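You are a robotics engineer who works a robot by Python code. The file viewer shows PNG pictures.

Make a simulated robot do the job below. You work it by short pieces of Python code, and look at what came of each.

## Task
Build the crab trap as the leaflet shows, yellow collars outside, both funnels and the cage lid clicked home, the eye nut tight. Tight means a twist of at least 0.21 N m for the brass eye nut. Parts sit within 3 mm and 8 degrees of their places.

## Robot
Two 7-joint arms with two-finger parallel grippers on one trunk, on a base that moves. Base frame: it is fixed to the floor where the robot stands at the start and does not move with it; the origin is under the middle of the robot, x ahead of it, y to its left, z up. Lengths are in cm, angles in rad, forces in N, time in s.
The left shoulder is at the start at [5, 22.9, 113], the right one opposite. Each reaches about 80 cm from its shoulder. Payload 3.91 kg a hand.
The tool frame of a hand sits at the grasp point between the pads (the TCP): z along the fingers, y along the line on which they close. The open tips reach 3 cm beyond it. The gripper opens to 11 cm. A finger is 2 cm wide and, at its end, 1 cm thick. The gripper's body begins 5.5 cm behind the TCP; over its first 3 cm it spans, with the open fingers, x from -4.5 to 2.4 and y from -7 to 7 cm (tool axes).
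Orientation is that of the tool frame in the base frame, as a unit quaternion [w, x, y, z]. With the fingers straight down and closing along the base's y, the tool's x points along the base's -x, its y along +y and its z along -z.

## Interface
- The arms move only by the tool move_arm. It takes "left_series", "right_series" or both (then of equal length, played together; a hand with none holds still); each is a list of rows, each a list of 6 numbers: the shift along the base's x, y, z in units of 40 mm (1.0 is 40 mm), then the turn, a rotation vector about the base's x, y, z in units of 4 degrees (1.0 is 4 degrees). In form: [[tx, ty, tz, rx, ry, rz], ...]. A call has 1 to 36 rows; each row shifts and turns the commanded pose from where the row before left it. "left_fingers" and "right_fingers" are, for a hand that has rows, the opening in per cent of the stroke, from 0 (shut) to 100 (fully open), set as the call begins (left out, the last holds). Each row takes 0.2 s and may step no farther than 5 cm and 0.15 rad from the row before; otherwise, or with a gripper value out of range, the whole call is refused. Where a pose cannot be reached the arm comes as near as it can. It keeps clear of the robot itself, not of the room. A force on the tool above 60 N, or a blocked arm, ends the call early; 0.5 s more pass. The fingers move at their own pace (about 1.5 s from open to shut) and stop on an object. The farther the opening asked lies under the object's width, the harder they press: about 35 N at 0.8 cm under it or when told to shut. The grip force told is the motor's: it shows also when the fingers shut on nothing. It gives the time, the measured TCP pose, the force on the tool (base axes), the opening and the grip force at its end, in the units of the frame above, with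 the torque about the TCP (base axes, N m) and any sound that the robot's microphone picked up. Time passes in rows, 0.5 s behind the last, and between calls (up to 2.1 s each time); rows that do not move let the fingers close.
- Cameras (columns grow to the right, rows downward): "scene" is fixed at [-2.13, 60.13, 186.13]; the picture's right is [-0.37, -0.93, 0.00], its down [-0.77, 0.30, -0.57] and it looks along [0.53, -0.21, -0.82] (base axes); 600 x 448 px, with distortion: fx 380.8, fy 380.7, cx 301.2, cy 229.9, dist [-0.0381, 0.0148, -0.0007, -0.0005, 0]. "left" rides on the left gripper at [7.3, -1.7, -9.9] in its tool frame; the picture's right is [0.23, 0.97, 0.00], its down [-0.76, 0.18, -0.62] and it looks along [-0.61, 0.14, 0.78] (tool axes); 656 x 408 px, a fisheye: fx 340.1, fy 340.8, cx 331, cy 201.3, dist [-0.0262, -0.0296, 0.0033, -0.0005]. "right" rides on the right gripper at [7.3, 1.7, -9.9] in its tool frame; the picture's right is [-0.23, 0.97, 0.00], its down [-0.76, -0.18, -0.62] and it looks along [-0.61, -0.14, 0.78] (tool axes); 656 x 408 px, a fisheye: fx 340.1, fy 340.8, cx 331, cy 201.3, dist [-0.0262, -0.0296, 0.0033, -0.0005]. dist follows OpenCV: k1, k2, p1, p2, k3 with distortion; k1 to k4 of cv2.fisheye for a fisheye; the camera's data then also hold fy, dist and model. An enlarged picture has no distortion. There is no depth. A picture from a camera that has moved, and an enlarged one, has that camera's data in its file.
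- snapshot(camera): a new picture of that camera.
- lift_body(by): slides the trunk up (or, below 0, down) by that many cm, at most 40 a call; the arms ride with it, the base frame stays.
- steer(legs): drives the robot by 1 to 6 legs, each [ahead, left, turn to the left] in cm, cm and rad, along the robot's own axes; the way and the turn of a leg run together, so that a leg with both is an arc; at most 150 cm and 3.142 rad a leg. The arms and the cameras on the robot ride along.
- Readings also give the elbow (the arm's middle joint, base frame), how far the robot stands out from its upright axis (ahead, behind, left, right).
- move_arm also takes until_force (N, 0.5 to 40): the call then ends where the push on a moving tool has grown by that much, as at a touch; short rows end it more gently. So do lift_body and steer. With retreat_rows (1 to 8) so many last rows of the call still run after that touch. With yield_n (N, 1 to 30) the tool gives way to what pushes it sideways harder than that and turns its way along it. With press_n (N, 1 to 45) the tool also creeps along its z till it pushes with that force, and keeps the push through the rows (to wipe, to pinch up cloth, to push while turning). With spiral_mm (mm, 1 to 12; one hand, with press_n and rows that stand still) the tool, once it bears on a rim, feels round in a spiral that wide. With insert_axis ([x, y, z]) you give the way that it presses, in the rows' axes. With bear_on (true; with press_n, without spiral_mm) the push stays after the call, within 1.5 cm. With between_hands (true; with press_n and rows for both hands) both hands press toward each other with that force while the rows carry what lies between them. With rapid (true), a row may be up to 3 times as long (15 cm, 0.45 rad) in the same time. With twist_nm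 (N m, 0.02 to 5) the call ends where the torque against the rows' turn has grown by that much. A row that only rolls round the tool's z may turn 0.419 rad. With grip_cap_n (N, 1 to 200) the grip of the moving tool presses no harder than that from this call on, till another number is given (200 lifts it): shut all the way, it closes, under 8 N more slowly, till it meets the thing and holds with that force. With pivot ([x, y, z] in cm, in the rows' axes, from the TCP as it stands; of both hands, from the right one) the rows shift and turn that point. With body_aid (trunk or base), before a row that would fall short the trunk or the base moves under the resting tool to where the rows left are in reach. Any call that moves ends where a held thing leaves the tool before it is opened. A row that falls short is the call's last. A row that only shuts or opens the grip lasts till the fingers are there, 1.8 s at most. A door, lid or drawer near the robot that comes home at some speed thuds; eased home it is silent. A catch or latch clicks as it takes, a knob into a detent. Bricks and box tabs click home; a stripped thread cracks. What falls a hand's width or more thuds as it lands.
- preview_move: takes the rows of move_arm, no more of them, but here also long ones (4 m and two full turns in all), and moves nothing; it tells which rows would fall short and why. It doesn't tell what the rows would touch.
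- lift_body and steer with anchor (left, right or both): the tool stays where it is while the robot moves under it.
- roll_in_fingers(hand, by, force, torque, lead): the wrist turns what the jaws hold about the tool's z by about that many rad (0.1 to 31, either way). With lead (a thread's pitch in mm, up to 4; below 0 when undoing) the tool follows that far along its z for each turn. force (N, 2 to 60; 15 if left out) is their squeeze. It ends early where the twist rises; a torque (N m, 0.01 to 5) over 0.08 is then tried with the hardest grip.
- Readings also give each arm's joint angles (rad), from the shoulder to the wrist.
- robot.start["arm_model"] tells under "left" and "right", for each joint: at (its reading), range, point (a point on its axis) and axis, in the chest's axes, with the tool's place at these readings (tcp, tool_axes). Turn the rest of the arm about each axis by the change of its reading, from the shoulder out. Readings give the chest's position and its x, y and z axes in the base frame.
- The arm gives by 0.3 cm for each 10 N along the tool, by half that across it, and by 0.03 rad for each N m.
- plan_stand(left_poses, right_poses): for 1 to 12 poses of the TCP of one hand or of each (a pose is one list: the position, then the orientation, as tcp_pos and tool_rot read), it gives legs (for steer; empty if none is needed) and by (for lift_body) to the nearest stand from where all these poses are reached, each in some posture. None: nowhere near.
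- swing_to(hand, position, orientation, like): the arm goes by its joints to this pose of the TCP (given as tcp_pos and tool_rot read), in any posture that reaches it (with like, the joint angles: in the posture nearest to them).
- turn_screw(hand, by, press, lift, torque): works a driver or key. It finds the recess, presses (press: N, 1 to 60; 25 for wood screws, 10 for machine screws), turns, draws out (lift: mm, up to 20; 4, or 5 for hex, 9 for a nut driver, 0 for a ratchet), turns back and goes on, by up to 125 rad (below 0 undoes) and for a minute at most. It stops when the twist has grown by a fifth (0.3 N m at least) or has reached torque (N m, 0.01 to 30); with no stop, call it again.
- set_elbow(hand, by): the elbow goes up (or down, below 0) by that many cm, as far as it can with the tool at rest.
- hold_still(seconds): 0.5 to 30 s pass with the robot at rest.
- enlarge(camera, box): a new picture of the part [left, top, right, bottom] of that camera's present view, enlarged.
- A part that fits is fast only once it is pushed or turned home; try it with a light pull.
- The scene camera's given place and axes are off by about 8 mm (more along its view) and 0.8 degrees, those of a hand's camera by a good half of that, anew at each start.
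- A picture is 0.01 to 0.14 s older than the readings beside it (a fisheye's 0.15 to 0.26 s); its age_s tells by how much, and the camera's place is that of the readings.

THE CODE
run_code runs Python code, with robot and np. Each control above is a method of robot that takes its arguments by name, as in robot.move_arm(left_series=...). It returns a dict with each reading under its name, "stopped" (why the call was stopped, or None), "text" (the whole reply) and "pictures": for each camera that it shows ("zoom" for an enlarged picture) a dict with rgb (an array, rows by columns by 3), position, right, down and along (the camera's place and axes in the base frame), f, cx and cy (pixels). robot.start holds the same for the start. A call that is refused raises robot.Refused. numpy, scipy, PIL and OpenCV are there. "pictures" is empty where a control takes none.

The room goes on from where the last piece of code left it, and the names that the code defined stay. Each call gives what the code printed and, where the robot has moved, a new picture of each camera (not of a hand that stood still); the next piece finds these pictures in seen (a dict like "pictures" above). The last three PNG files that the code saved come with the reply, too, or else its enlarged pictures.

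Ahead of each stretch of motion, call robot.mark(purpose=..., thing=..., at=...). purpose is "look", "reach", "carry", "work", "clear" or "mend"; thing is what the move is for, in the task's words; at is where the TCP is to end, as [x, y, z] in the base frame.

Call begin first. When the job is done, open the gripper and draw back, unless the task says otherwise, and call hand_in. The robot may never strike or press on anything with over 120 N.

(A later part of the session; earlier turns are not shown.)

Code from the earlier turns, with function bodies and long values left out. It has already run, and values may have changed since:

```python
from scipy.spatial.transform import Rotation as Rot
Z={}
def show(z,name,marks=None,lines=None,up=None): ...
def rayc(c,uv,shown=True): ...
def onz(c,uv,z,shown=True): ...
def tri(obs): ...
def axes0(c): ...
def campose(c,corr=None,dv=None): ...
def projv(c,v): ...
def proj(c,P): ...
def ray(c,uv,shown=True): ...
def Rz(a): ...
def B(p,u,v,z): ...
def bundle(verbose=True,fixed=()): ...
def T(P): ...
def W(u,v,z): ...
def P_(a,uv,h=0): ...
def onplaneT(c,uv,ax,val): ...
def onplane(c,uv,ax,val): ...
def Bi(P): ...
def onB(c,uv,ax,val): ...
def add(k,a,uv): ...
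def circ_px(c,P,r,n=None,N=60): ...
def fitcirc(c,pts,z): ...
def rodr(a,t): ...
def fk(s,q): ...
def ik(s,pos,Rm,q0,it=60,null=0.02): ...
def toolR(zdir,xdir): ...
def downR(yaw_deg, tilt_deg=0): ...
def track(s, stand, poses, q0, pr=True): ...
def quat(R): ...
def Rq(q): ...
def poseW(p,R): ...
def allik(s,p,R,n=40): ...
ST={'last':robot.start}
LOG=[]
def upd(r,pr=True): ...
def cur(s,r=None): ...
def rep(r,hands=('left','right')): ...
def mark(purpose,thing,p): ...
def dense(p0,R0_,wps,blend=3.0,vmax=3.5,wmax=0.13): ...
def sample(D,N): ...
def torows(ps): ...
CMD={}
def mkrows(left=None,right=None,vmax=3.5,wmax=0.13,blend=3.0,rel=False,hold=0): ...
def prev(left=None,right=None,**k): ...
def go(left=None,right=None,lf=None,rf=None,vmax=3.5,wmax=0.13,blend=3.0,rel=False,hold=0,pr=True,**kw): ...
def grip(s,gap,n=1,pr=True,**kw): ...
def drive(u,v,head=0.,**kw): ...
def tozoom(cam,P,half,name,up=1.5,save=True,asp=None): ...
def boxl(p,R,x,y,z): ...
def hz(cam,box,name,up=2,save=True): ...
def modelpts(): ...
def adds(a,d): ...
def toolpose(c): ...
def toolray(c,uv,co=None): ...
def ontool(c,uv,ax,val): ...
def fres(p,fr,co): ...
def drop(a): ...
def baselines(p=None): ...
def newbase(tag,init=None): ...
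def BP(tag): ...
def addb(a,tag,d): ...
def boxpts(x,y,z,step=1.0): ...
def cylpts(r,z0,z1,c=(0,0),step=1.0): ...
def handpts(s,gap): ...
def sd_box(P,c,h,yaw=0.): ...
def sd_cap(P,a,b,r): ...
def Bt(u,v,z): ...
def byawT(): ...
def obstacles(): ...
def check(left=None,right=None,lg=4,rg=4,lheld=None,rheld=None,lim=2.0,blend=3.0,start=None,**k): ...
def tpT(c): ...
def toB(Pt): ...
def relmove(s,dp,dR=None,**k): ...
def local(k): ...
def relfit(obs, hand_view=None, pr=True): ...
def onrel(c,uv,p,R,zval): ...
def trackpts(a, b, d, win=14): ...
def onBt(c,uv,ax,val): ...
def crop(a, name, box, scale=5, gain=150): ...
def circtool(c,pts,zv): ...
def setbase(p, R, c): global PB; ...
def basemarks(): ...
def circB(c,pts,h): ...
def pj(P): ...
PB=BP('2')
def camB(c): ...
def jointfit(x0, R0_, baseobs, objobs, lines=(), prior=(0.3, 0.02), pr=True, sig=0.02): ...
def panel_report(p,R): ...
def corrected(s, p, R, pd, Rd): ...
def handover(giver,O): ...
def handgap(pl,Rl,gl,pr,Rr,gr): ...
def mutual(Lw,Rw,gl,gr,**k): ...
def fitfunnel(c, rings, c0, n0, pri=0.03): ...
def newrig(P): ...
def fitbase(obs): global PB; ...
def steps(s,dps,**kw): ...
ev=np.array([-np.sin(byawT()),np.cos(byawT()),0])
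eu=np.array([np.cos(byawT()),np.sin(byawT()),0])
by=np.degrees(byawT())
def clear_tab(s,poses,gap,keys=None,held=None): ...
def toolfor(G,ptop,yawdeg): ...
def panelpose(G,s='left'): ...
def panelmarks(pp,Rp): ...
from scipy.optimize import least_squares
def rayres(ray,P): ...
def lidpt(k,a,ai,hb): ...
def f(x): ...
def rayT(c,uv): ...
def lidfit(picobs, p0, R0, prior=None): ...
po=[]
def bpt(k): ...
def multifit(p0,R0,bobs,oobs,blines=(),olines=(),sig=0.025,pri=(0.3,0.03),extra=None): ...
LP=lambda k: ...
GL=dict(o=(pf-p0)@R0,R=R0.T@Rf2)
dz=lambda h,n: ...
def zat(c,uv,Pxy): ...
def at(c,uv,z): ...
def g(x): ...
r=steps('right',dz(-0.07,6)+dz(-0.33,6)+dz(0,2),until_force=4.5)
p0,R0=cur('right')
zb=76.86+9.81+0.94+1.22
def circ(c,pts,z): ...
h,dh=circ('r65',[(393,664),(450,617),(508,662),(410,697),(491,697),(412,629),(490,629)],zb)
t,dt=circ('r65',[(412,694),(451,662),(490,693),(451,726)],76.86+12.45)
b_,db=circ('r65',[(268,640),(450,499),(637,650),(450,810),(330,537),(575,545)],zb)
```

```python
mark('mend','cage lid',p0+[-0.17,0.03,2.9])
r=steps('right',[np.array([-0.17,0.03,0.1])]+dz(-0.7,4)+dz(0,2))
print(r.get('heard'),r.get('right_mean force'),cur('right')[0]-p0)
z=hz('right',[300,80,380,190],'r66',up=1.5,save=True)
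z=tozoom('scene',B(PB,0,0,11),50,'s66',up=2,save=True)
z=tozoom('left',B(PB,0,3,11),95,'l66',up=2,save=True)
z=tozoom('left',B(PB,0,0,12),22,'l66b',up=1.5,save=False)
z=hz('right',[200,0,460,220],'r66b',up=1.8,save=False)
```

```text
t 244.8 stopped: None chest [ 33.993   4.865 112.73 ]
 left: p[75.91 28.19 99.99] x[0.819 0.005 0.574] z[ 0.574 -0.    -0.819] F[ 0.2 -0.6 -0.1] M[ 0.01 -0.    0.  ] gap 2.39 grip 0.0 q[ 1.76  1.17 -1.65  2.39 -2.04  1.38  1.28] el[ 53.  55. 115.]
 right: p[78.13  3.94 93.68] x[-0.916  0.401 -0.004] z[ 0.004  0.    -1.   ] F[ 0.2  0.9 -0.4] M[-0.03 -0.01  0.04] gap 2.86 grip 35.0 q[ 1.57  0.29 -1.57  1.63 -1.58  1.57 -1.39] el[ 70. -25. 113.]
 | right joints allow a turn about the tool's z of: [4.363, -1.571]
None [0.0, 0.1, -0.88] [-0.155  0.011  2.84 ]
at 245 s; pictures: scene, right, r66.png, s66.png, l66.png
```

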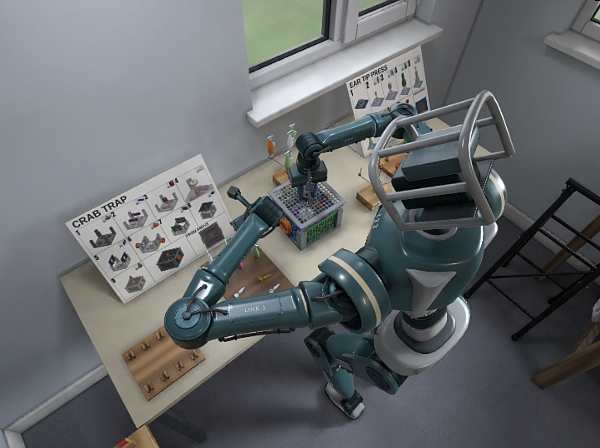

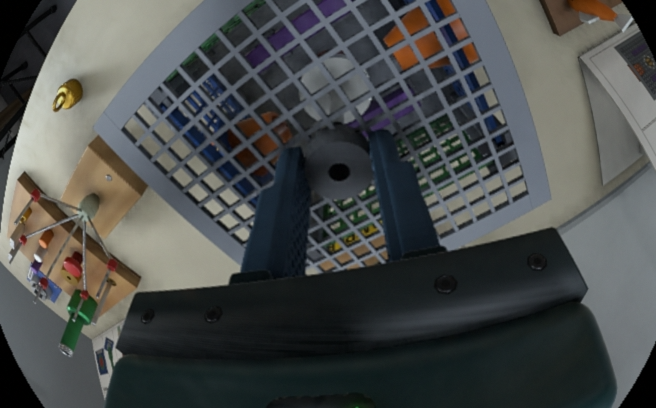

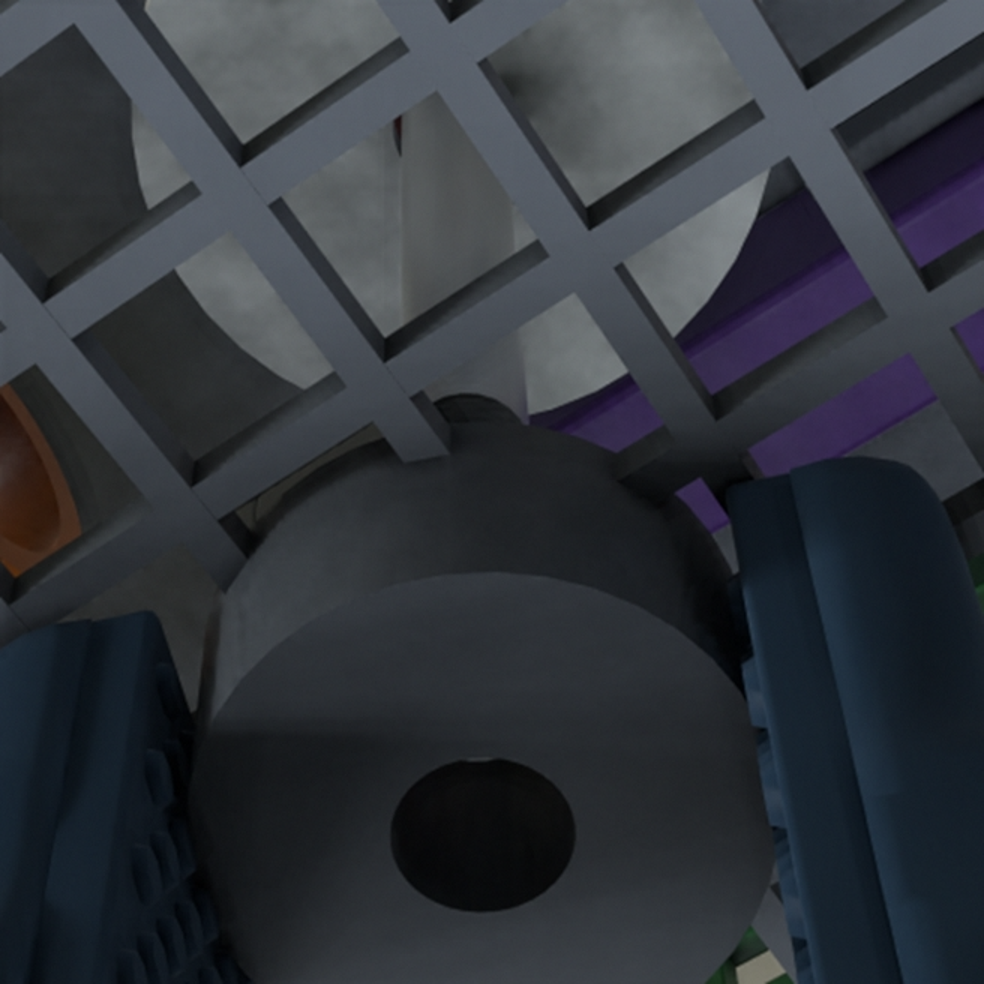

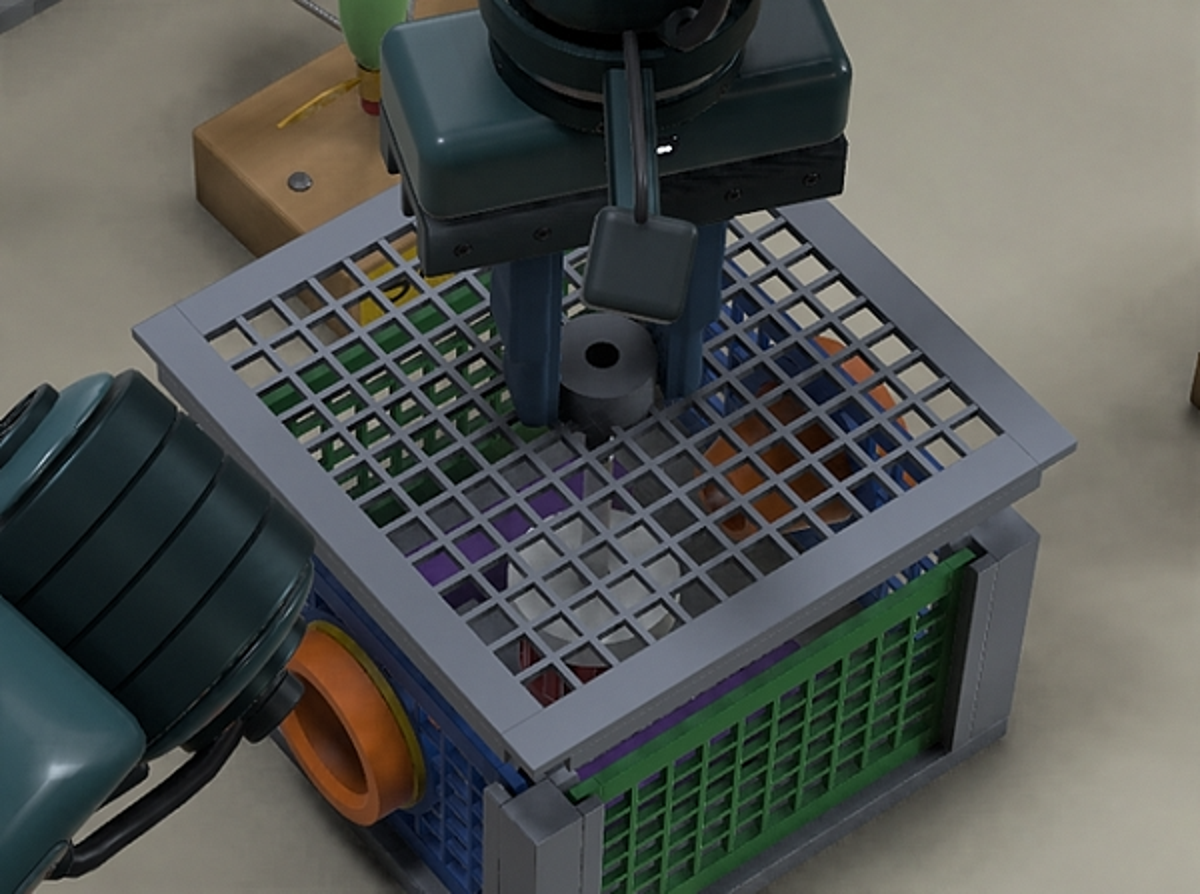

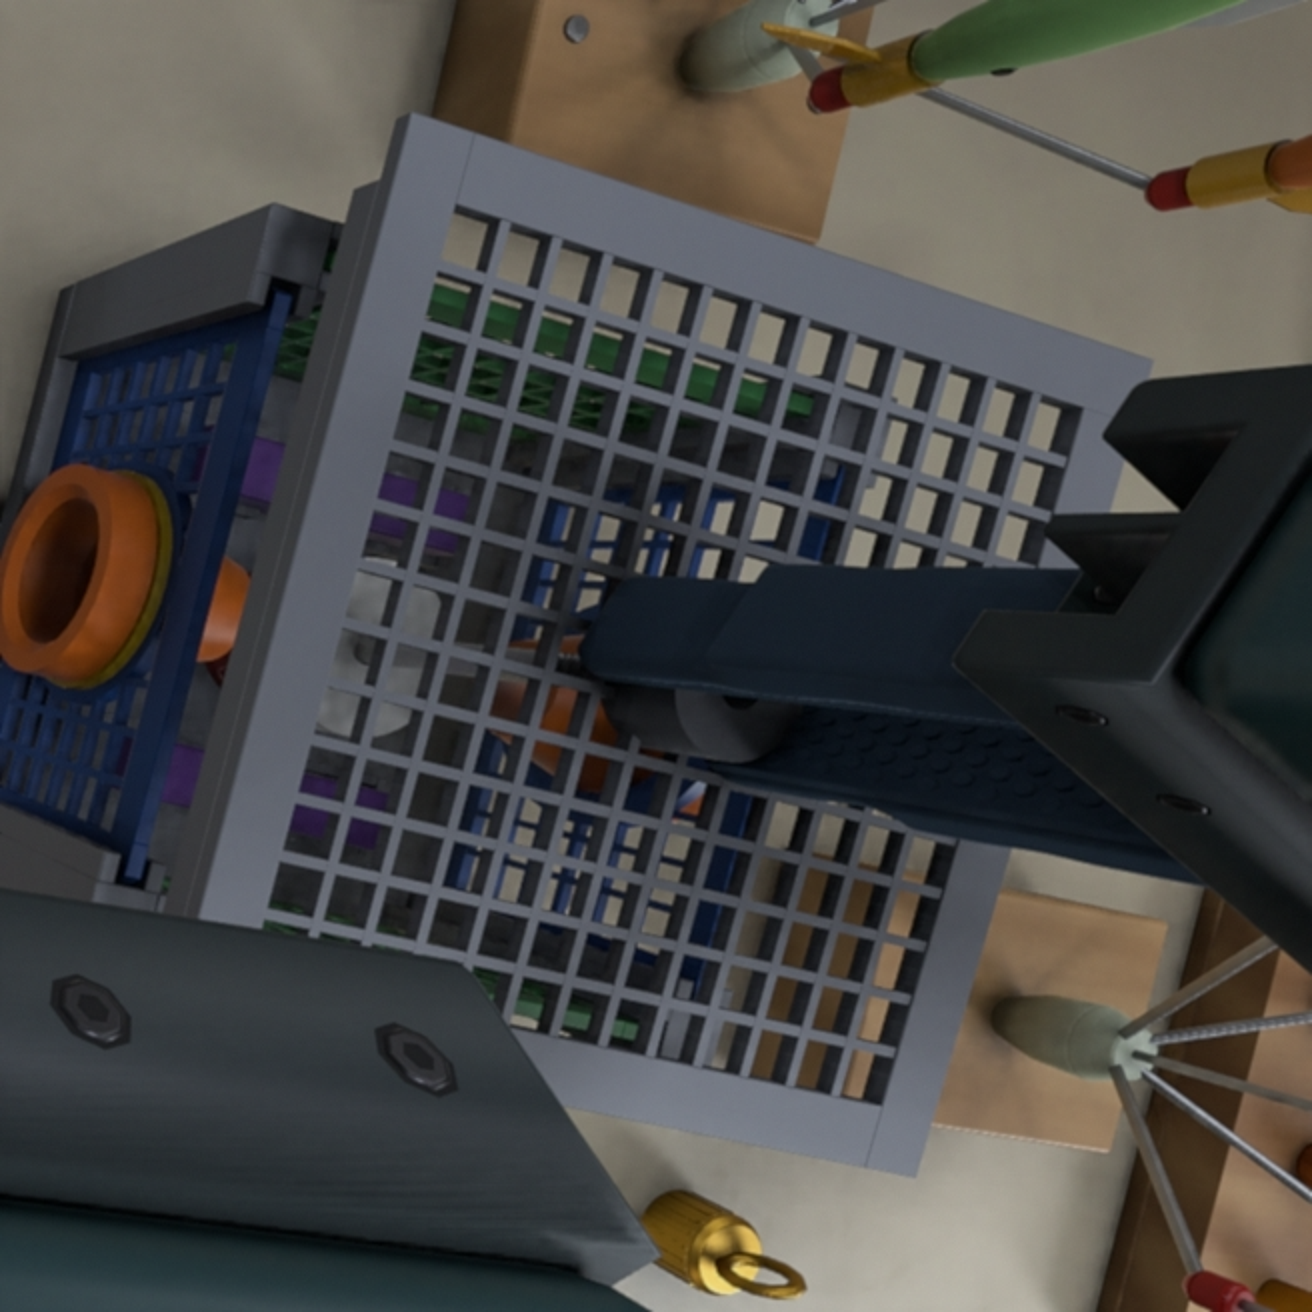

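```python
show(Z['l66b'],'l66b'); show(Z['r66b'],'r66b')
```

```text
at 245 s; pictures: l66b.png, r66b.png
```

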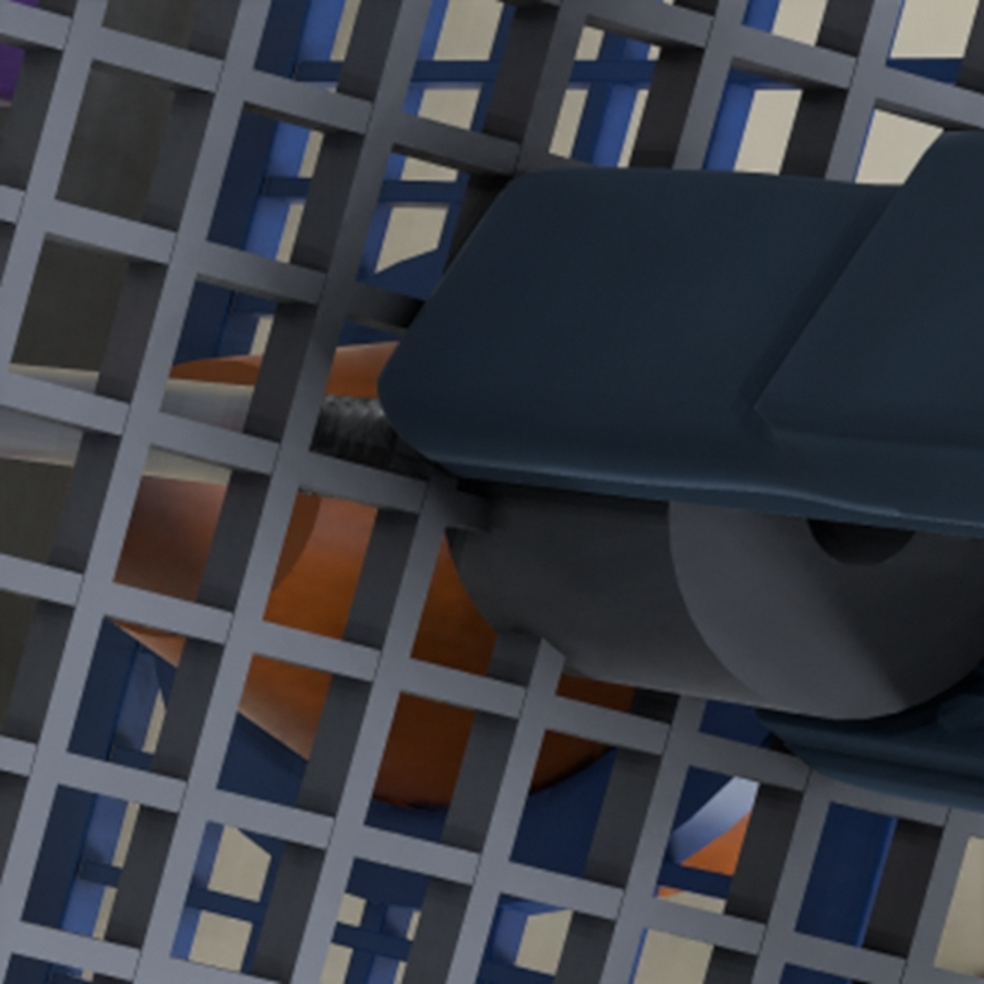

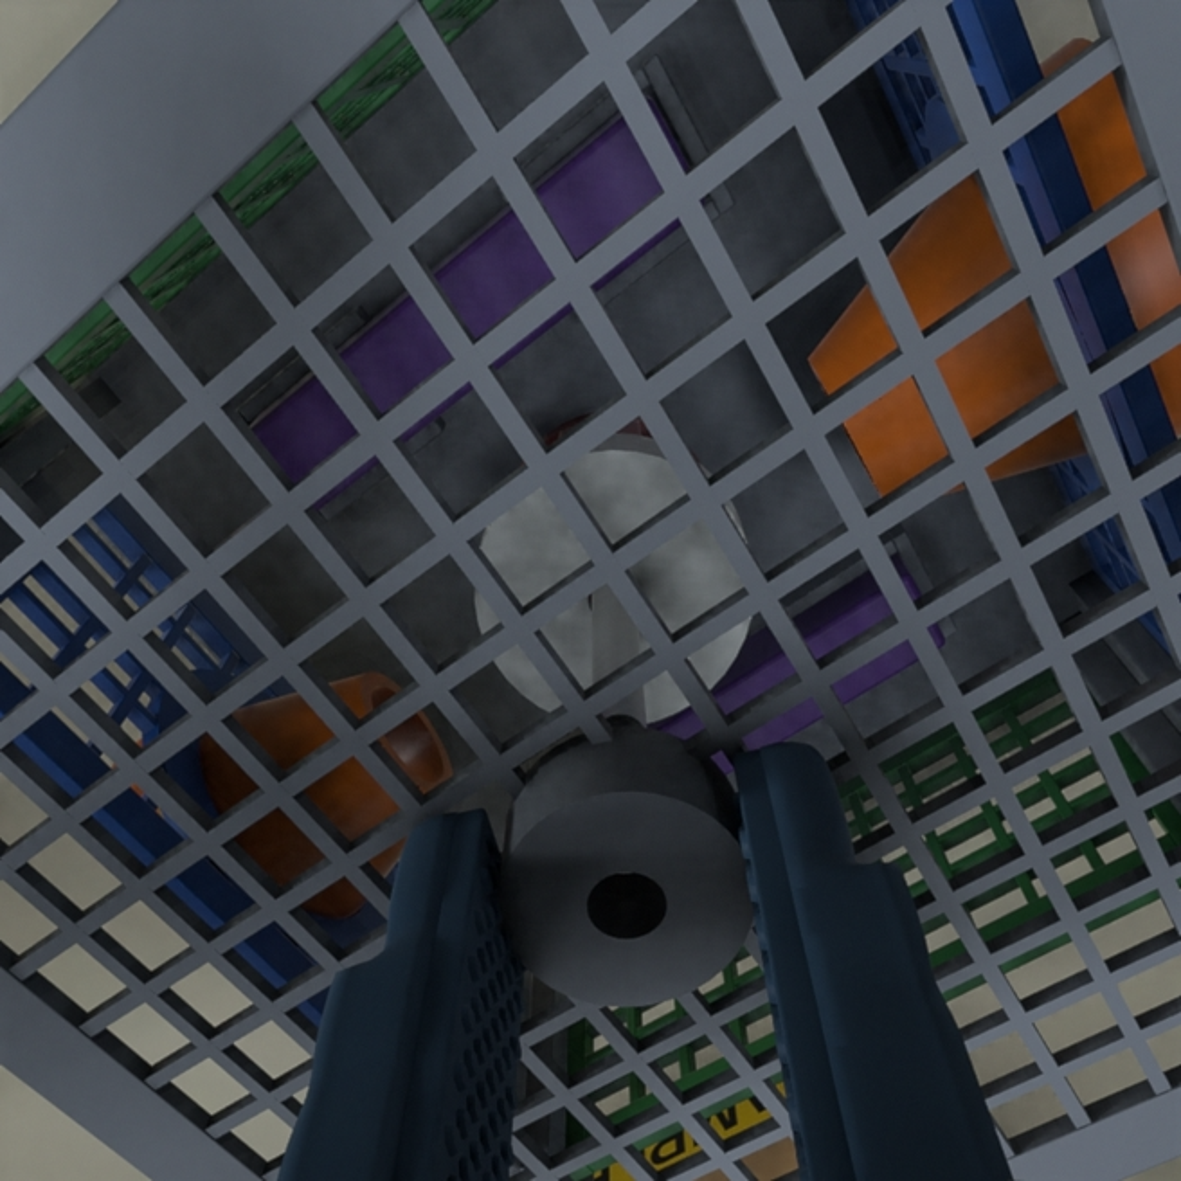

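```python
GL['o']=GL['o']-np.array([0,0,0.22])
pp,Rp=panelpose(GL,'right'); print('kin',toB(pp))
gp=[(584,708),(390,242),(686,197),(982,148),(120,470),(543,467),(918,355),(864,528),(1086,396),(363,600),(205,719),(1064,654),(291,323),(761,599)]
pog=[]
for uv in gp:
    q=(T(onz(Z['r66b'],uv,pp[2]+0.3))-pp)@Rp; idx=np.round(q[:2]/1.2-0.5); pog.append(('r66b',np.r_[(idx+0.5)*1.2,-0.02],uv))
print([p_[1][:2].round(1).tolist() for p_ in pog]); print([p_[1][:2].round(1).tolist() for p_ in po[:14]])
pog=[('r66b',po[i][1],gp[i]) for i in range(14)]
bobs=[('s56','rod',(606,296)),('s56','post_nr',(1064,425)),('s56','post_nl',(540,748)),('s56','post_fr',(660,30)),('s66','post_nr',(1040,535)),('s66','post_nl',(535,846)),
 ('l66','post_fl',(275,203)),('l66','postv_fl',(333,223)),('l66','postu_fl',(257,273)),('l66','postu_nl',(102,881)),('l66','base0_fl',(58,289))]
oobs=[('s66',LP(k),uv) for k,uv in [('o_fl',(132,329)),('o_nl',(535,770)),('o_nr',(1078,442)),('i_fl',(204,337)),('i_nl',(544,709)),('i_nr',(1006,433)),('h',(602,355))]]
oobs+=[('l66',LP(k),uv) for k,uv in [('o_fl',(411,113)),('o_fr',(1153,361)),('o_nr',(917,1177)),('i_fl',(456,205)),('i_fr',(1084,408)),('i_nr',(883,1105))]]
oobs+=pog+[('r66',LP('h'),(483,835))]
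blines=[('l66b',(40,415)),('l66b',(200,430)),('l66b',(325,445)),('r66',(457,210)),('r66',(462,315))]
pf,Rf2=multifit(pp,Rp,bobs,oobs,blines)
print('fit',toB(pf),Rot.from_matrix(Rf2).as_euler('xyz',degrees=True),by,'hole bottom',toB(pf+Rf2@[0,0,-0.39]))
```

```text
kin [ 0.072 -0.015 13.563]
[[-1.8, 0.6], [-6.6, 1.8], [-5.4, 4.2], [-4.2, 6.6], [-6.6, -1.8], [-4.2, 1.8], [-3.0, 5.4], [-1.8, 4.2], [-1.8, 6.6], [-4.2, -0.6], [-4.2, -3.0], [0.6, 5.4], [-6.6, 0.6], [-1.8, 3.0]]
[[-1.8, 0.6], [-6.6, 1.8], [-5.4, 4.2], [-4.2, 6.6], [-6.6, -1.8], [-4.2, 1.8], [-3.0, 5.4], [-1.8, 4.2], [-1.8, 6.6], [-4.2, -0.6], [-4.2, -3.0], [0.6, 5.4], [-6.6, 0.6], [-1.8, 3.0]]
res [[0.01, 0.04], [-0.02, -0.02], [-0.01, -0.02], [0.01, 0.03], [-0.01, 0.01], [0.05, -0.01], [0.01, 0.03], [-0.01, -0.01], [-0.04, -0.0], [0.06, 0.01], [0.04, -0.06], [0.02, -0.01], [-0.03, 0.03], [-0.01, -0.02], [-0.01, -0.0], [0.02, 0.0], [-0.04, -0.01], [0.02, 0.01], [0.02, -0.02], [-0.01, 0.01], [0.0, -0.0], [0.0, -0.0], [-0.01, 0.01], [0.01, -0.01], [0.03, -0.05], [0.0, 0.01], [0.01, 0.04], [-0.03, -0.03], [-0.01, -0.04], [-0.01, -0.02], [-0.01, -0.02], [0.02, -0.04], [-0.02, 0.04], [-0.01, -0.0], [0.01, 0.02], [0.04, 0.05], [-0.02, 0.01], [-0.04, 0.02], [0.01, -0.0]] [-0.01  0.01 -0.01 -0.01  0.01]
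sd [0.022 0.028 0.041 0.003 0.003 0.002] cams ['l', 'r', 's'] [-0.191 -0.03   0.009 -0.005  0.001 -0.001 -0.024  0.019 -0.089 -0.     0.001 -0.     0.005 -0.002 -0.026  0.     0.001  0.001]
fit [ 0.044 -0.015 13.651] [-0.183 -0.033 -2.692] -2.461167481750977 hole bottom [ 0.044 -0.016 13.261]
at 245 s; pictures: none, as the robot has not moved
```

```python
p0,R0=cur('right'); GL=dict(o=(pf-p0)@R0,R=R0.T@Rf2)
pc,Rc=CMD['right']
Rn=Rot.from_euler('z',0.2,degrees=True).as_matrix()@Rc
mark('mend','cage lid',p0-[0,0,3.84])
pa=pc-0.04*eu+0.025*ev
r=go(right=[(pa-[0,0,0.3],Rn,0),(pa-[0,0,2.5],Rn)],vmax=0.35,rel=True,until_force=5)
pp,Rp=panelpose(GL,'right'); print('kin',toB(pp),Rot.from_matrix(Rp).as_euler('xyz',degrees=True),r.get('heard'))
if not r['stopped']:
    r=steps('right',dz(0.1,15)+dz(0,2),until_force=8)
    pp,Rp=panelpose(GL,'right'); print('kin',toB(pp),Rot.from_matrix(Rp).as_euler('xyz',degrees=True),r.get('heard'),r.get('right_mean force'))
z=hz('right',[270,60,410,220],'r67',up=1.4,save=True)
```

```text
t 247.0 stopped: None chest [ 33.983   4.869 112.73 ]
 right: p[78.15  3.96 91.13] x[-0.916  0.401 -0.002] z[ 0.003  0.001 -1.   ] F[-0.6  1.  -0.4] M[-0.02  0.01  0.03] gap 2.86 grip 34.9 q[ 1.53  0.29 -1.59  1.63 -1.62  1.54 -1.39] el[ 69. -25. 111.]
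 | right joints allow a turn about the tool's z of: [4.363, -1.571]
kin [ 0.056  0.013 11.101] [-0.147  0.075 -2.692] None
t 250.6 stopped: None chest [ 33.952   4.869 112.74 ]
 left: p[75.88 28.2  99.99] x[0.819 0.005 0.574] z[ 0.574 -0.    -0.819] F[ 0.1 -0.   0. ] M[ 0.01  0.03 -0.04] gap 2.39 grip 0.0 q[ 1.75  1.17 -1.65  2.39 -2.04  1.38  1.28] el[ 53.  55. 115.]
 right: p[78.16  3.8  89.81] x[-0.916  0.401 -0.002] z[ 0.003  0.001 -1.   ] F[-0.6 -1.7  4.7] M[-0.01  0.04  0.01] gap 2.86 grip 35.0 q[ 1.51  0.29 -1.61  1.62 -1.64  1.52 -1.39] el[ 69. -25. 111.]
 | right joints allow a turn about the tool's z of: [4.363, -1.571]
kin [ 0.07  -0.148  9.781] [-0.147  0.075 -2.692] None [0.42, -0.78, 4.17]
at 251 s; pictures: scene, right, r67.png
```

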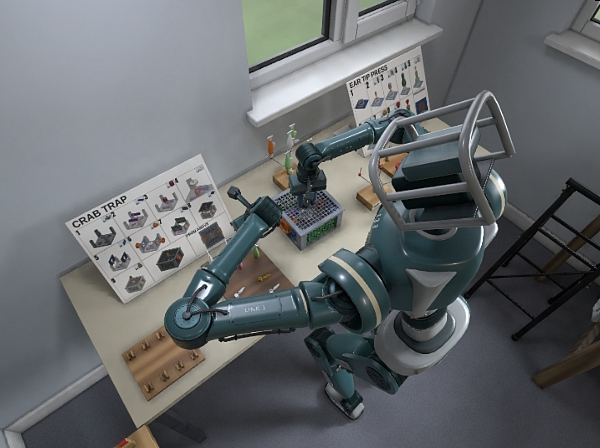

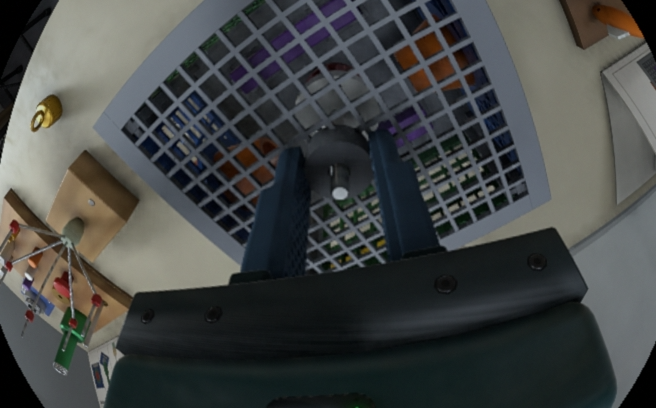

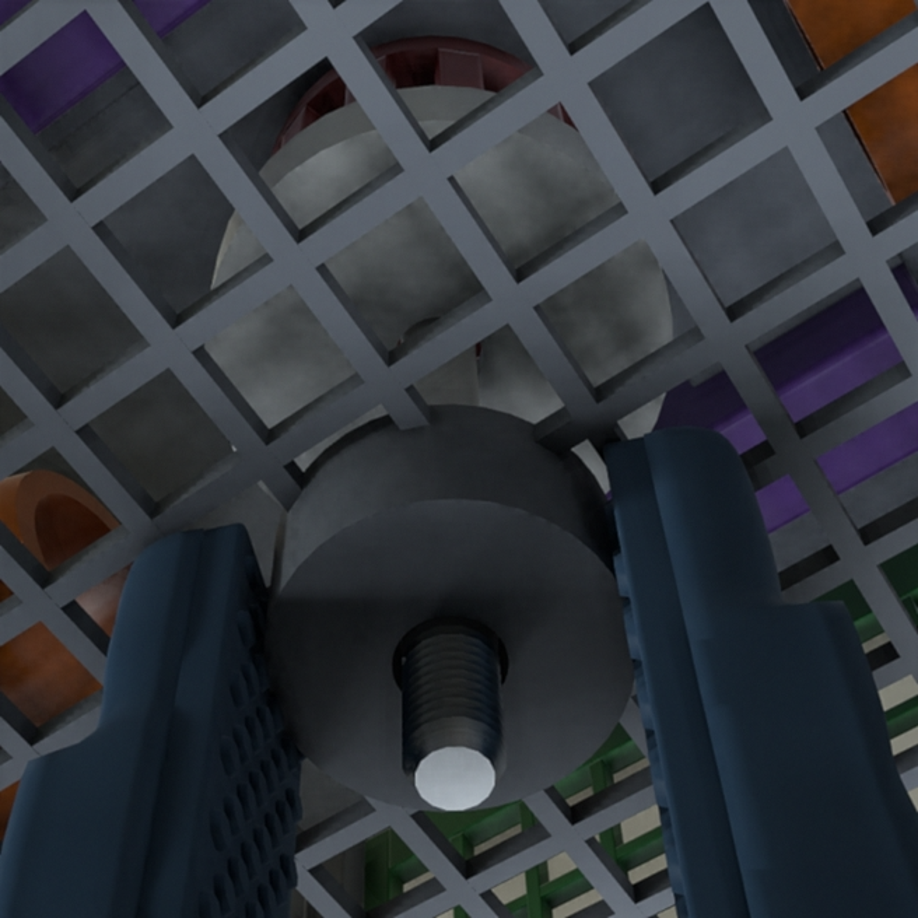

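```python
mark('work','cage lid',cur('right')[0]-[0,0,0.1])
r=steps('right',dz(0.12,10)+dz(0,2))
pp,Rp=panelpose(GL,'right'); print('kin',toB(pp),Rot.from_matrix(Rp).as_euler('xyz',degrees=True),r.get('heard'),r.get('right_mean force'))
z=hz('right',[270,60,410,220],'r68',up=1.4,save=True)
```

```text
t 253.1 stopped: None chest [ 33.806   4.877 112.66 ]
 left: p[75.76 28.11 99.99] x[0.818 0.003 0.576] z[ 0.576 -0.003 -0.818] F[ 0.5 -0.3  0. ] M[-0.03 -0.02  0.02] gap 2.39 grip 0.0 q[ 1.75  1.17 -1.65  2.39 -2.04  1.38  1.28] el[ 53.  55. 115.]
 right: p[78.16  3.81 89.81] x[-0.916  0.401 -0.004] z[ 0.004  0.    -1.   ] F[-1.9 -3.9 28.4] M[-0.18  0.3   0.02] gap 2.86 grip 35.1 q[ 1.5   0.28 -1.61  1.62 -1.64  1.52 -1.39] el[ 69. -25. 110.]
 | right joints allow a turn about the tool's z of: [4.363, -1.571]
kin [ 0.079 -0.14   9.781] [-0.183 -0.033 -2.692] None [-0.79, -4.15, 28.57]
at 253 s; pictures: scene, r68.png
```

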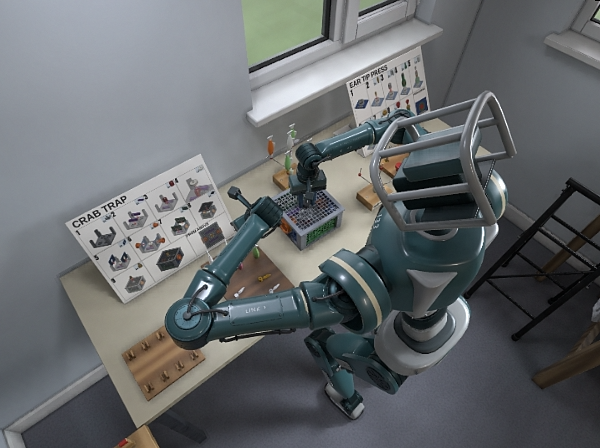

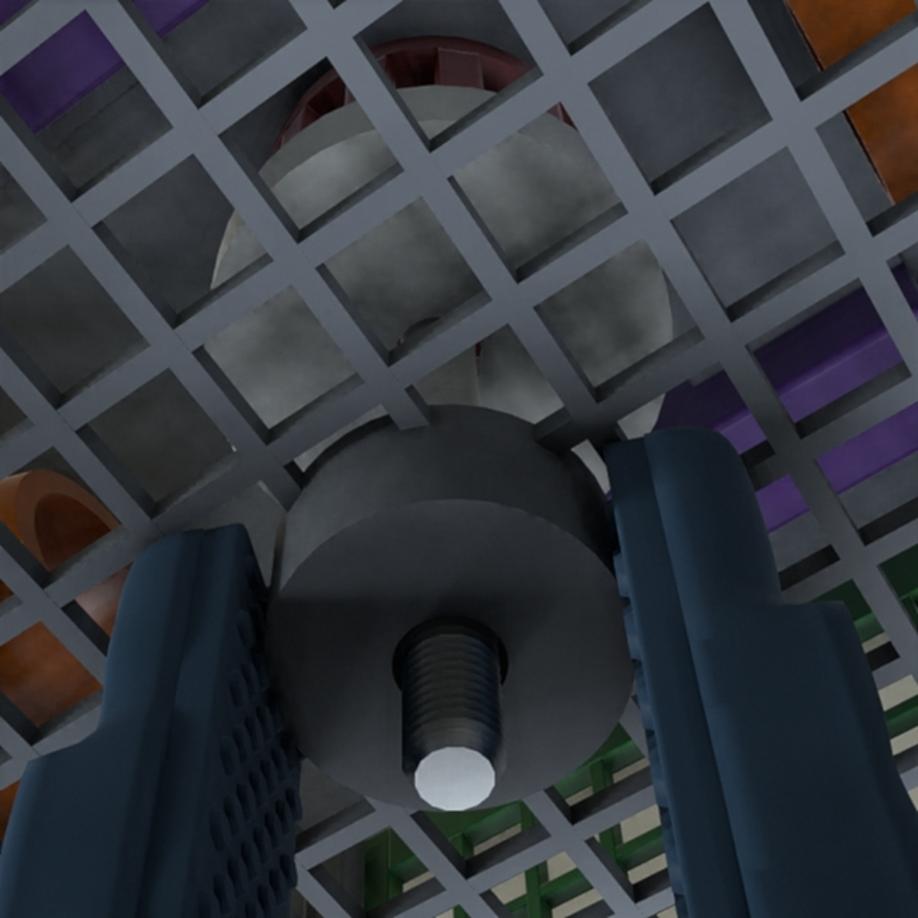

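```python
z=tozoom('right',B(PB,-7.4,-7.4,9.6),22,'r69a',up=1.4,save=True)
z=tozoom('right',B(PB,7.4,7.4,9.6),22,'r69b',up=1.4,save=True)
z=tozoom('left',B(PB,8.8,8.8,9),20,'l69a',up=1.5,save=True)
print(ST['last']['text'])
```

```text
clock: 253.1
left_tcp_pos: [62.43, 51.31, 99.99]
left_tool_rot: [-0.048, 0.94, 0.159, 0.298]
left_ft_force: [0.6, -0.1, 0.0]
left_mean force: [-0.05, 0.27, -0.08]
left_moment: [-0.02, -0.03, 0.02]
left_finger_gap: 2.39
left_gripper_force: 0.0
left_joint angles: [1.754, 1.166, -1.653, 2.386, -2.039, 1.375, 1.276]
left_elbow: [31.57, 69.6, 115.42]
right_tcp_pos: [72.63, 29.13, 89.81]
right_tool_rot: [0.002, 0.04, 0.999, 0.001]
right_ft_force: [-0.5, -4.3, 28.4]
right_mean force: [-0.79, -4.15, 28.57]
right_moment: [-0.27, 0.22, 0.02]
right_finger_gap: 2.86
right_gripper_force: 35.1
right_joint angles: [1.503, 0.284, -1.609, 1.616, -1.641, 1.517, -1.391]
right_elbow: [73.4, -0.73, 110.31]
right joints allow a turn about the tool's z of: [4.363, -1.571]
trunk travel left (down, up): [-34.7, 15.6]
robot x, y, heading: [30.65, 15.31, 0.333]
stands out: [48.8, 29.5, 56.4, 35.2]
chest position: [30.36, 15.65, 112.66]
chest axes: [[0.9444, 0.3288, 0.0022], [-0.3288, 0.9444, 0.0003], [-0.002, -0.0011, 1.0]]
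at 253 s; pictures: r69a.png, r69b.png, l69a.png
```

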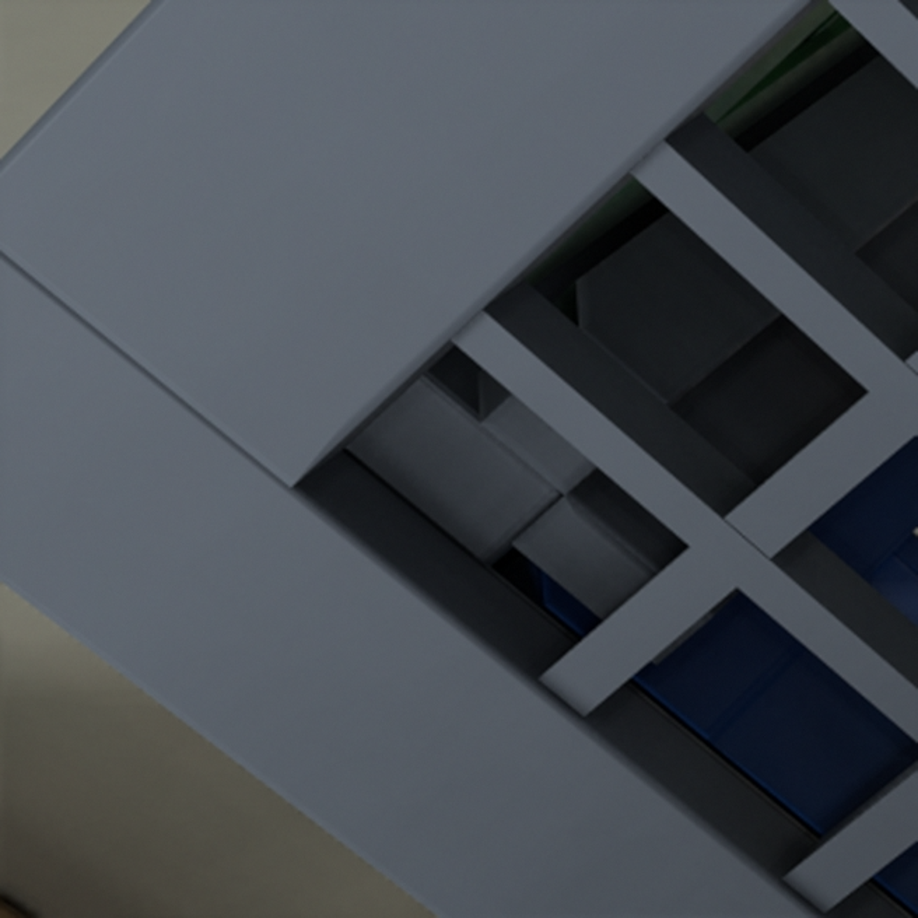

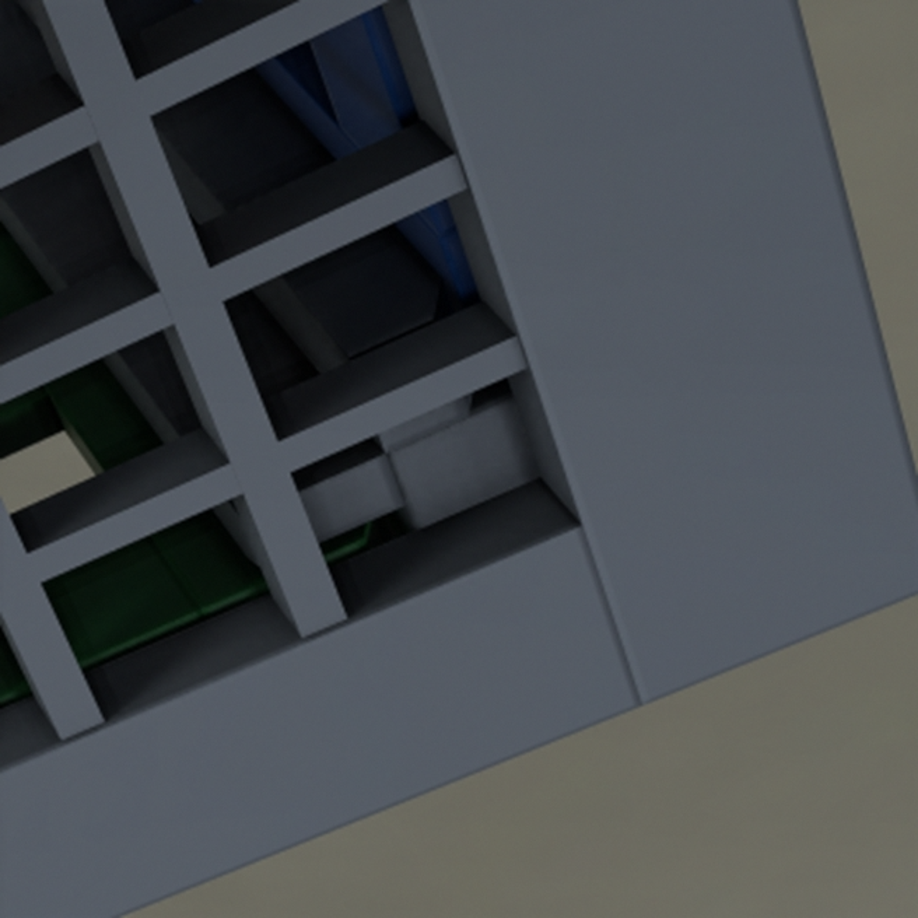

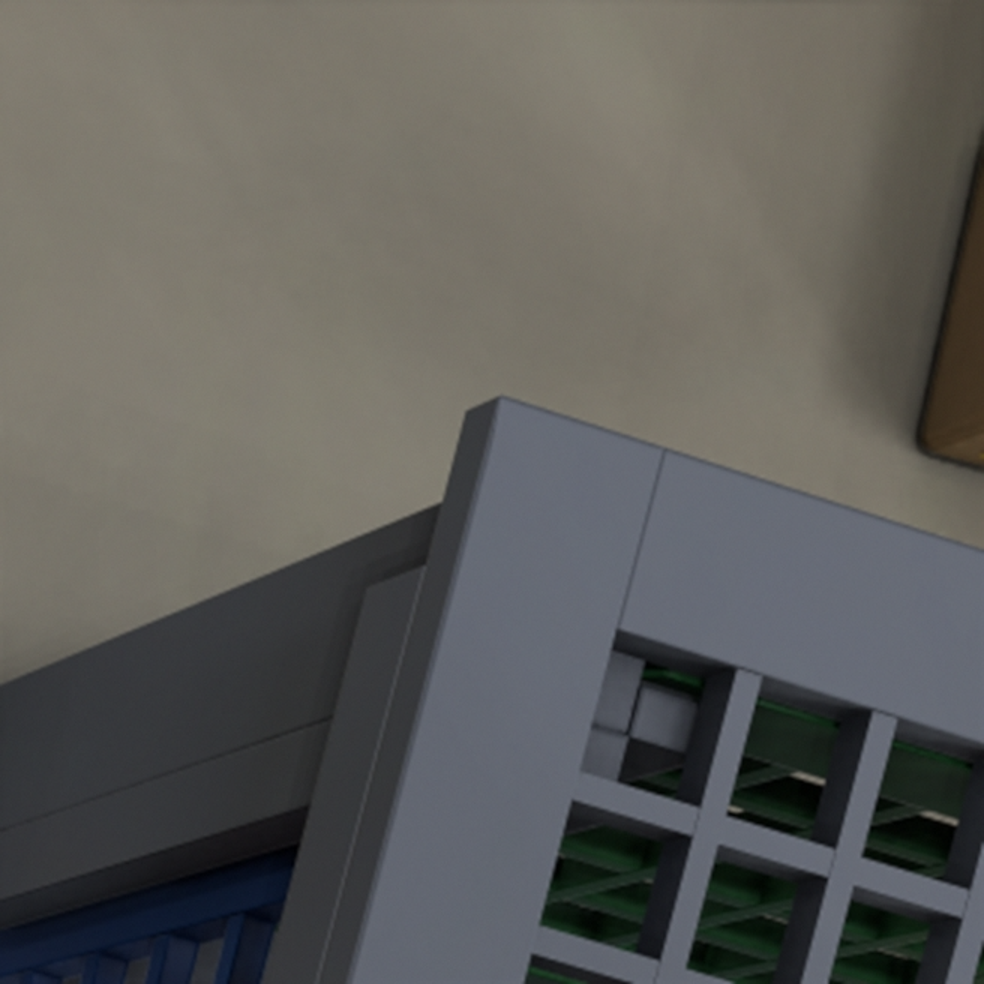

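```python
V=[('r69a','nr',(293,488),(565,495)),('r69b','fl',(580,523),(387,452)),('l69a','fl',(617,629),(629,735))]
s=least_squares(g,[0,0,0,0.4,0.57]); print('dx dy yaw depth inset',s.x,s.fun,np.sqrt(np.diag(np.linalg.inv(s.jac.T@s.jac))))
for r_ in LOG[-12:]: print(r_['clock'],r_.get('heard'),r_['right_ft_force'],r_['right_moment'])
print([ (r_['clock'],r_.get('heard')) for r_ in LOG if r_.get('heard')])
```

```text
dx dy yaw depth inset [-0.038  0.014 -0.002  0.403  0.598] [ 0.028  0.028 -0.195  0.151  0.167 -0.179  0.553] [0.008 0.009 0.001 0.013 0.006]
223.8 None [0.4, -0.1, -0.2] [0.03, -0.01, 0.01]
224.5 None [-0.2, 1.1, 1.1] [-0.03, -0.01, -0.01]
229.8 None [-0.3, -0.2, -1.3] [0.0, -0.02, 0.01]
234.2 None [0.2, -0.8, 4.3] [-0.19, 0.14, 0.01]
236.4 None [0.9, 0.1, 18.4] [-0.14, 0.05, 0.06]
238.4 None [-0.4, -3.0, 28.0] [-0.15, 0.0, 0.18]
240.8 None [-2.3, -0.7, 0.5] [-0.02, -0.07, -0.04]
243.3 None [-3.5, -0.6, 0.2] [-0.04, 0.12, -0.02]
244.8 None [-0.1, 0.9, -0.4] [-0.03, -0.02, 0.04]
247.0 None [-0.9, 0.7, -0.4] [-0.02, 0.0, 0.03]
250.6 None [0.0, -1.8, 4.7] [-0.02, 0.04, 0.01]
253.1 None [-0.5, -4.3, 28.4] [-0.27, 0.22, 0.02]
[(142.9, 'snap'), (170.0, 'snap'), (171.7, 'pop'), (175.8, 'snap')]
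at 253 s; pictures: none, as the robot has not moved
```

```python
for r_ in LOG:
    if 95<r_['clock']<150:
        fl=T(np.array(r_.get('left_mean force',r_['left_ft_force'])))-T(np.zeros(3)); fr=T(np.array(r_.get('right_mean force',r_['right_ft_force'])))-T(np.zeros(3))
        print(r_['clock'],'L',T(np.array(r_['left_tcp_pos'])).round(2),fl.round(1),r_['left_finger_gap'],'R',T(np.array(r_['right_tcp_pos'])).round(2),fr.round(1),r_['right_finger_gap'],r_.get('heard'),(r_['stopped'] or '')[:22])
```

```text
95.7 L [77.75 -4.18 88.44] [-0.3  0.1  0.4] 2.64 R [ 66.99 -22.98 103.02] [-0.1 -0.2  0. ] 5.56 None 
102.0 L [66.67 67.96 88.11] [-0.2 -0.2  0.9] 2.64 R [ 66.98 -22.97 103.01] [-0.4 -0.1  0.6] 5.56 None 
102.8 L [66.69 67.96 88.12] [-0.1  0.4 -0.2] 0.36 R [ 66.98 -22.97 103.02] [ 0.2 -0.2 -0.2] 5.56 None 
109.7 L [78.81 11.55 97.53] [-0.4 -0.3 -0.2] 0.33 R [ 66.99 -22.97 103.02] [-0.3 -0.4  0.1] 5.56 None 
112.1 L [78.53 11.69 95.42] [ 0.   0.  -0.7] 0.33 R [ 66.99 -22.97 103.02] [ 0.8 -0.3 -0.7] 5.56 None 
116.2 L [78.72 11.7  88.29] [-0.5  0.2  1.3] 0.33 R [ 66.98 -22.98 103.02] [-0.   0.2  0.4] 5.56 None stopped in row 15 (lef
117.0 L [78.72 11.69 88.28] [ 0.  -0.2 -0.1] 2.64 R [ 66.99 -22.98 103.02] [-0.2 -0.1  0. ] 5.56 None 
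121.3 L [ 67.88  10.94 103.94] [-0.4  0.6 -0.1] 7.2 R [72.03 -9.56 80.13] [ 0.8  0.8 -0.7] 7.01 None 
122.1 L [ 67.9   10.95 103.93] [-0.3 -0.1 -0. ] 7.2 R [72.04 -9.56 80.11] [-0.1  0.1 -0.2] 5.41 None 
126.4 L [ 67.89  10.94 103.94] [-0.3 -0.1 -0.1] 7.2 R [67.95  1.78 99.41] [ 0.2  0.4 -0.8] 5.41 None 
128.6 L [68.07  5.36 98.22] [-0.3  0.7  0.2] 7.2 R [67.93  1.77 99.41] [-0.1 -0.7 -0.6] 5.41 None 
129.7 L [67.9   5.37 98.35] [-0.8 -0.3  0. ] 5.4 R [67.98  1.8  99.41] [ 0.9  0.2 -0.2] 5.41 None 
130.4 L [67.92  5.31 98.5 ] [-0.8 -0.5  0.1] 5.4 R [67.97  1.8  99.4 ] [ 0.8  0.4 -0.1] 6.83 None 
131.9 L [67.9   5.29 98.5 ] [ 0.9 -0.   0.3] 5.4 R [ 67.9   -3.15 104.32] [-0.4 -0.3  0.1] 6.83 None 
136.5 L [78.82 18.08 84.09] [0.3 0.5 0.1] 5.4 R [77.65 -6.93 84.33] [ 0.1  0.2 -0.3] 4.92 None 
140.1 L [78.39 13.97 83.92] [0.1 0.9 2.2] 5.4 R [77.63 -6.97 84.35] [-0.9  0.   0.2] 4.92 None stopped in row 15 (lef
142.9 L [78.42 13.13 83.94] [ 0.6 14.9  7.2] 5.36 R [77.64 -7.06 84.59] [ 0.8 -2.7 -0.4] 4.92 snap 
144.6 L [78.42 13.19 83.89] [ 1.8 -4.2  2.2] 5.36 R [77.67 -7.08 84.57] [ 0.  -1.2  0.2] 4.92 None 
145.6 L [78.41 13.19 83.89] [ 0.3 -0.5  0.4] 6.93 R [77.67 -7.08 84.58] [-0.  -1.6 -0.2] 4.92 None 
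149.7 L [61.1  14.82 80.05] [0.2 0.5 0.2] 6.93 R [ 67.83  -3.04 103.78] [-0.1  0.4 -0.1] 7.23 None
at 253 s; pictures: none, as the robot has not moved
```

```python
r=steps('right',dz(0.13,7)+dz(0,3))
print(r.get('heard'),r.get('right_mean force'),CMD['right'][0],cur('right')[0])
if not r['stopped']:
    h=cur('right')[0][2]-CMD['right'][0][2]
    r=steps('right',dz(-(h-0.05)/5,5)+dz(0,2))
    print(r.get('heard'),r.get('right_mean force'),CMD['right'][0],cur('right')[0])
z=hz('right',[270,60,410,220],'r70',up=1.4,save=True)
```

```text
t 255.2 stopped: None chest [ 33.723   4.789 112.68 ]
 left: p[ 75.64  28.07 100.05] x[0.817 0.004 0.576] z[ 0.576  0.001 -0.817] F[-0.3  0.3 -0.5] M[-0.03 -0.01  0.  ] gap 2.39 grip 0.0 q[ 1.75  1.17 -1.65  2.39 -2.04  1.38  1.28] el[ 53.  55. 115.]
 right: p[78.15  3.83 89.8 ] x[-0.916  0.401 -0.006] z[ 0.007  0.002 -1.   ] F[-2.9 -6.4 45.7] M[-0.33  0.4   0.02] gap 2.86 grip 34.9 q[ 1.5   0.28 -1.61  1.61 -1.64  1.52 -1.39] el[ 69. -25. 111.]
 | right joints allow a turn about the tool's z of: [4.363, -1.571]
None [-0.97, -7.36, 46.3] [78.077  3.985 87.63 ] [78.155  3.826 89.8  ]
t 256.7 stopped: None chest [ 33.962   4.929 112.57 ]
 left: p[ 75.83  28.21 100.03] x[0.819 0.006 0.574] z[ 0.574  0.    -0.819] F[-0.4 -0.6  0.4] M[ 0.01 -0.01  0.  ] gap 2.39 grip 0.1 q[ 1.76  1.17 -1.65  2.39 -2.04  1.38  1.27] el[ 53.  55. 115.]
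 right: p[78.15  3.83 89.81] x[-0.916  0.401 -0.006] z[ 0.007  0.002 -1.   ] F[-0.7 -0.2  3. ] M[-0.04 -0.03  0.03] gap 2.86 grip 35.2 q[ 1.51  0.29 -1.61  1.62 -1.64  1.52 -1.38] el[ 70. -25. 110.]
 | right joints allow a turn about the tool's z of: [4.363, -1.571]
None [0.27, -0.08, 2.93] [78.077  3.985 89.75 ] [78.155  3.826 89.81 ]
at 257 s; pictures: scene, r70.png
```

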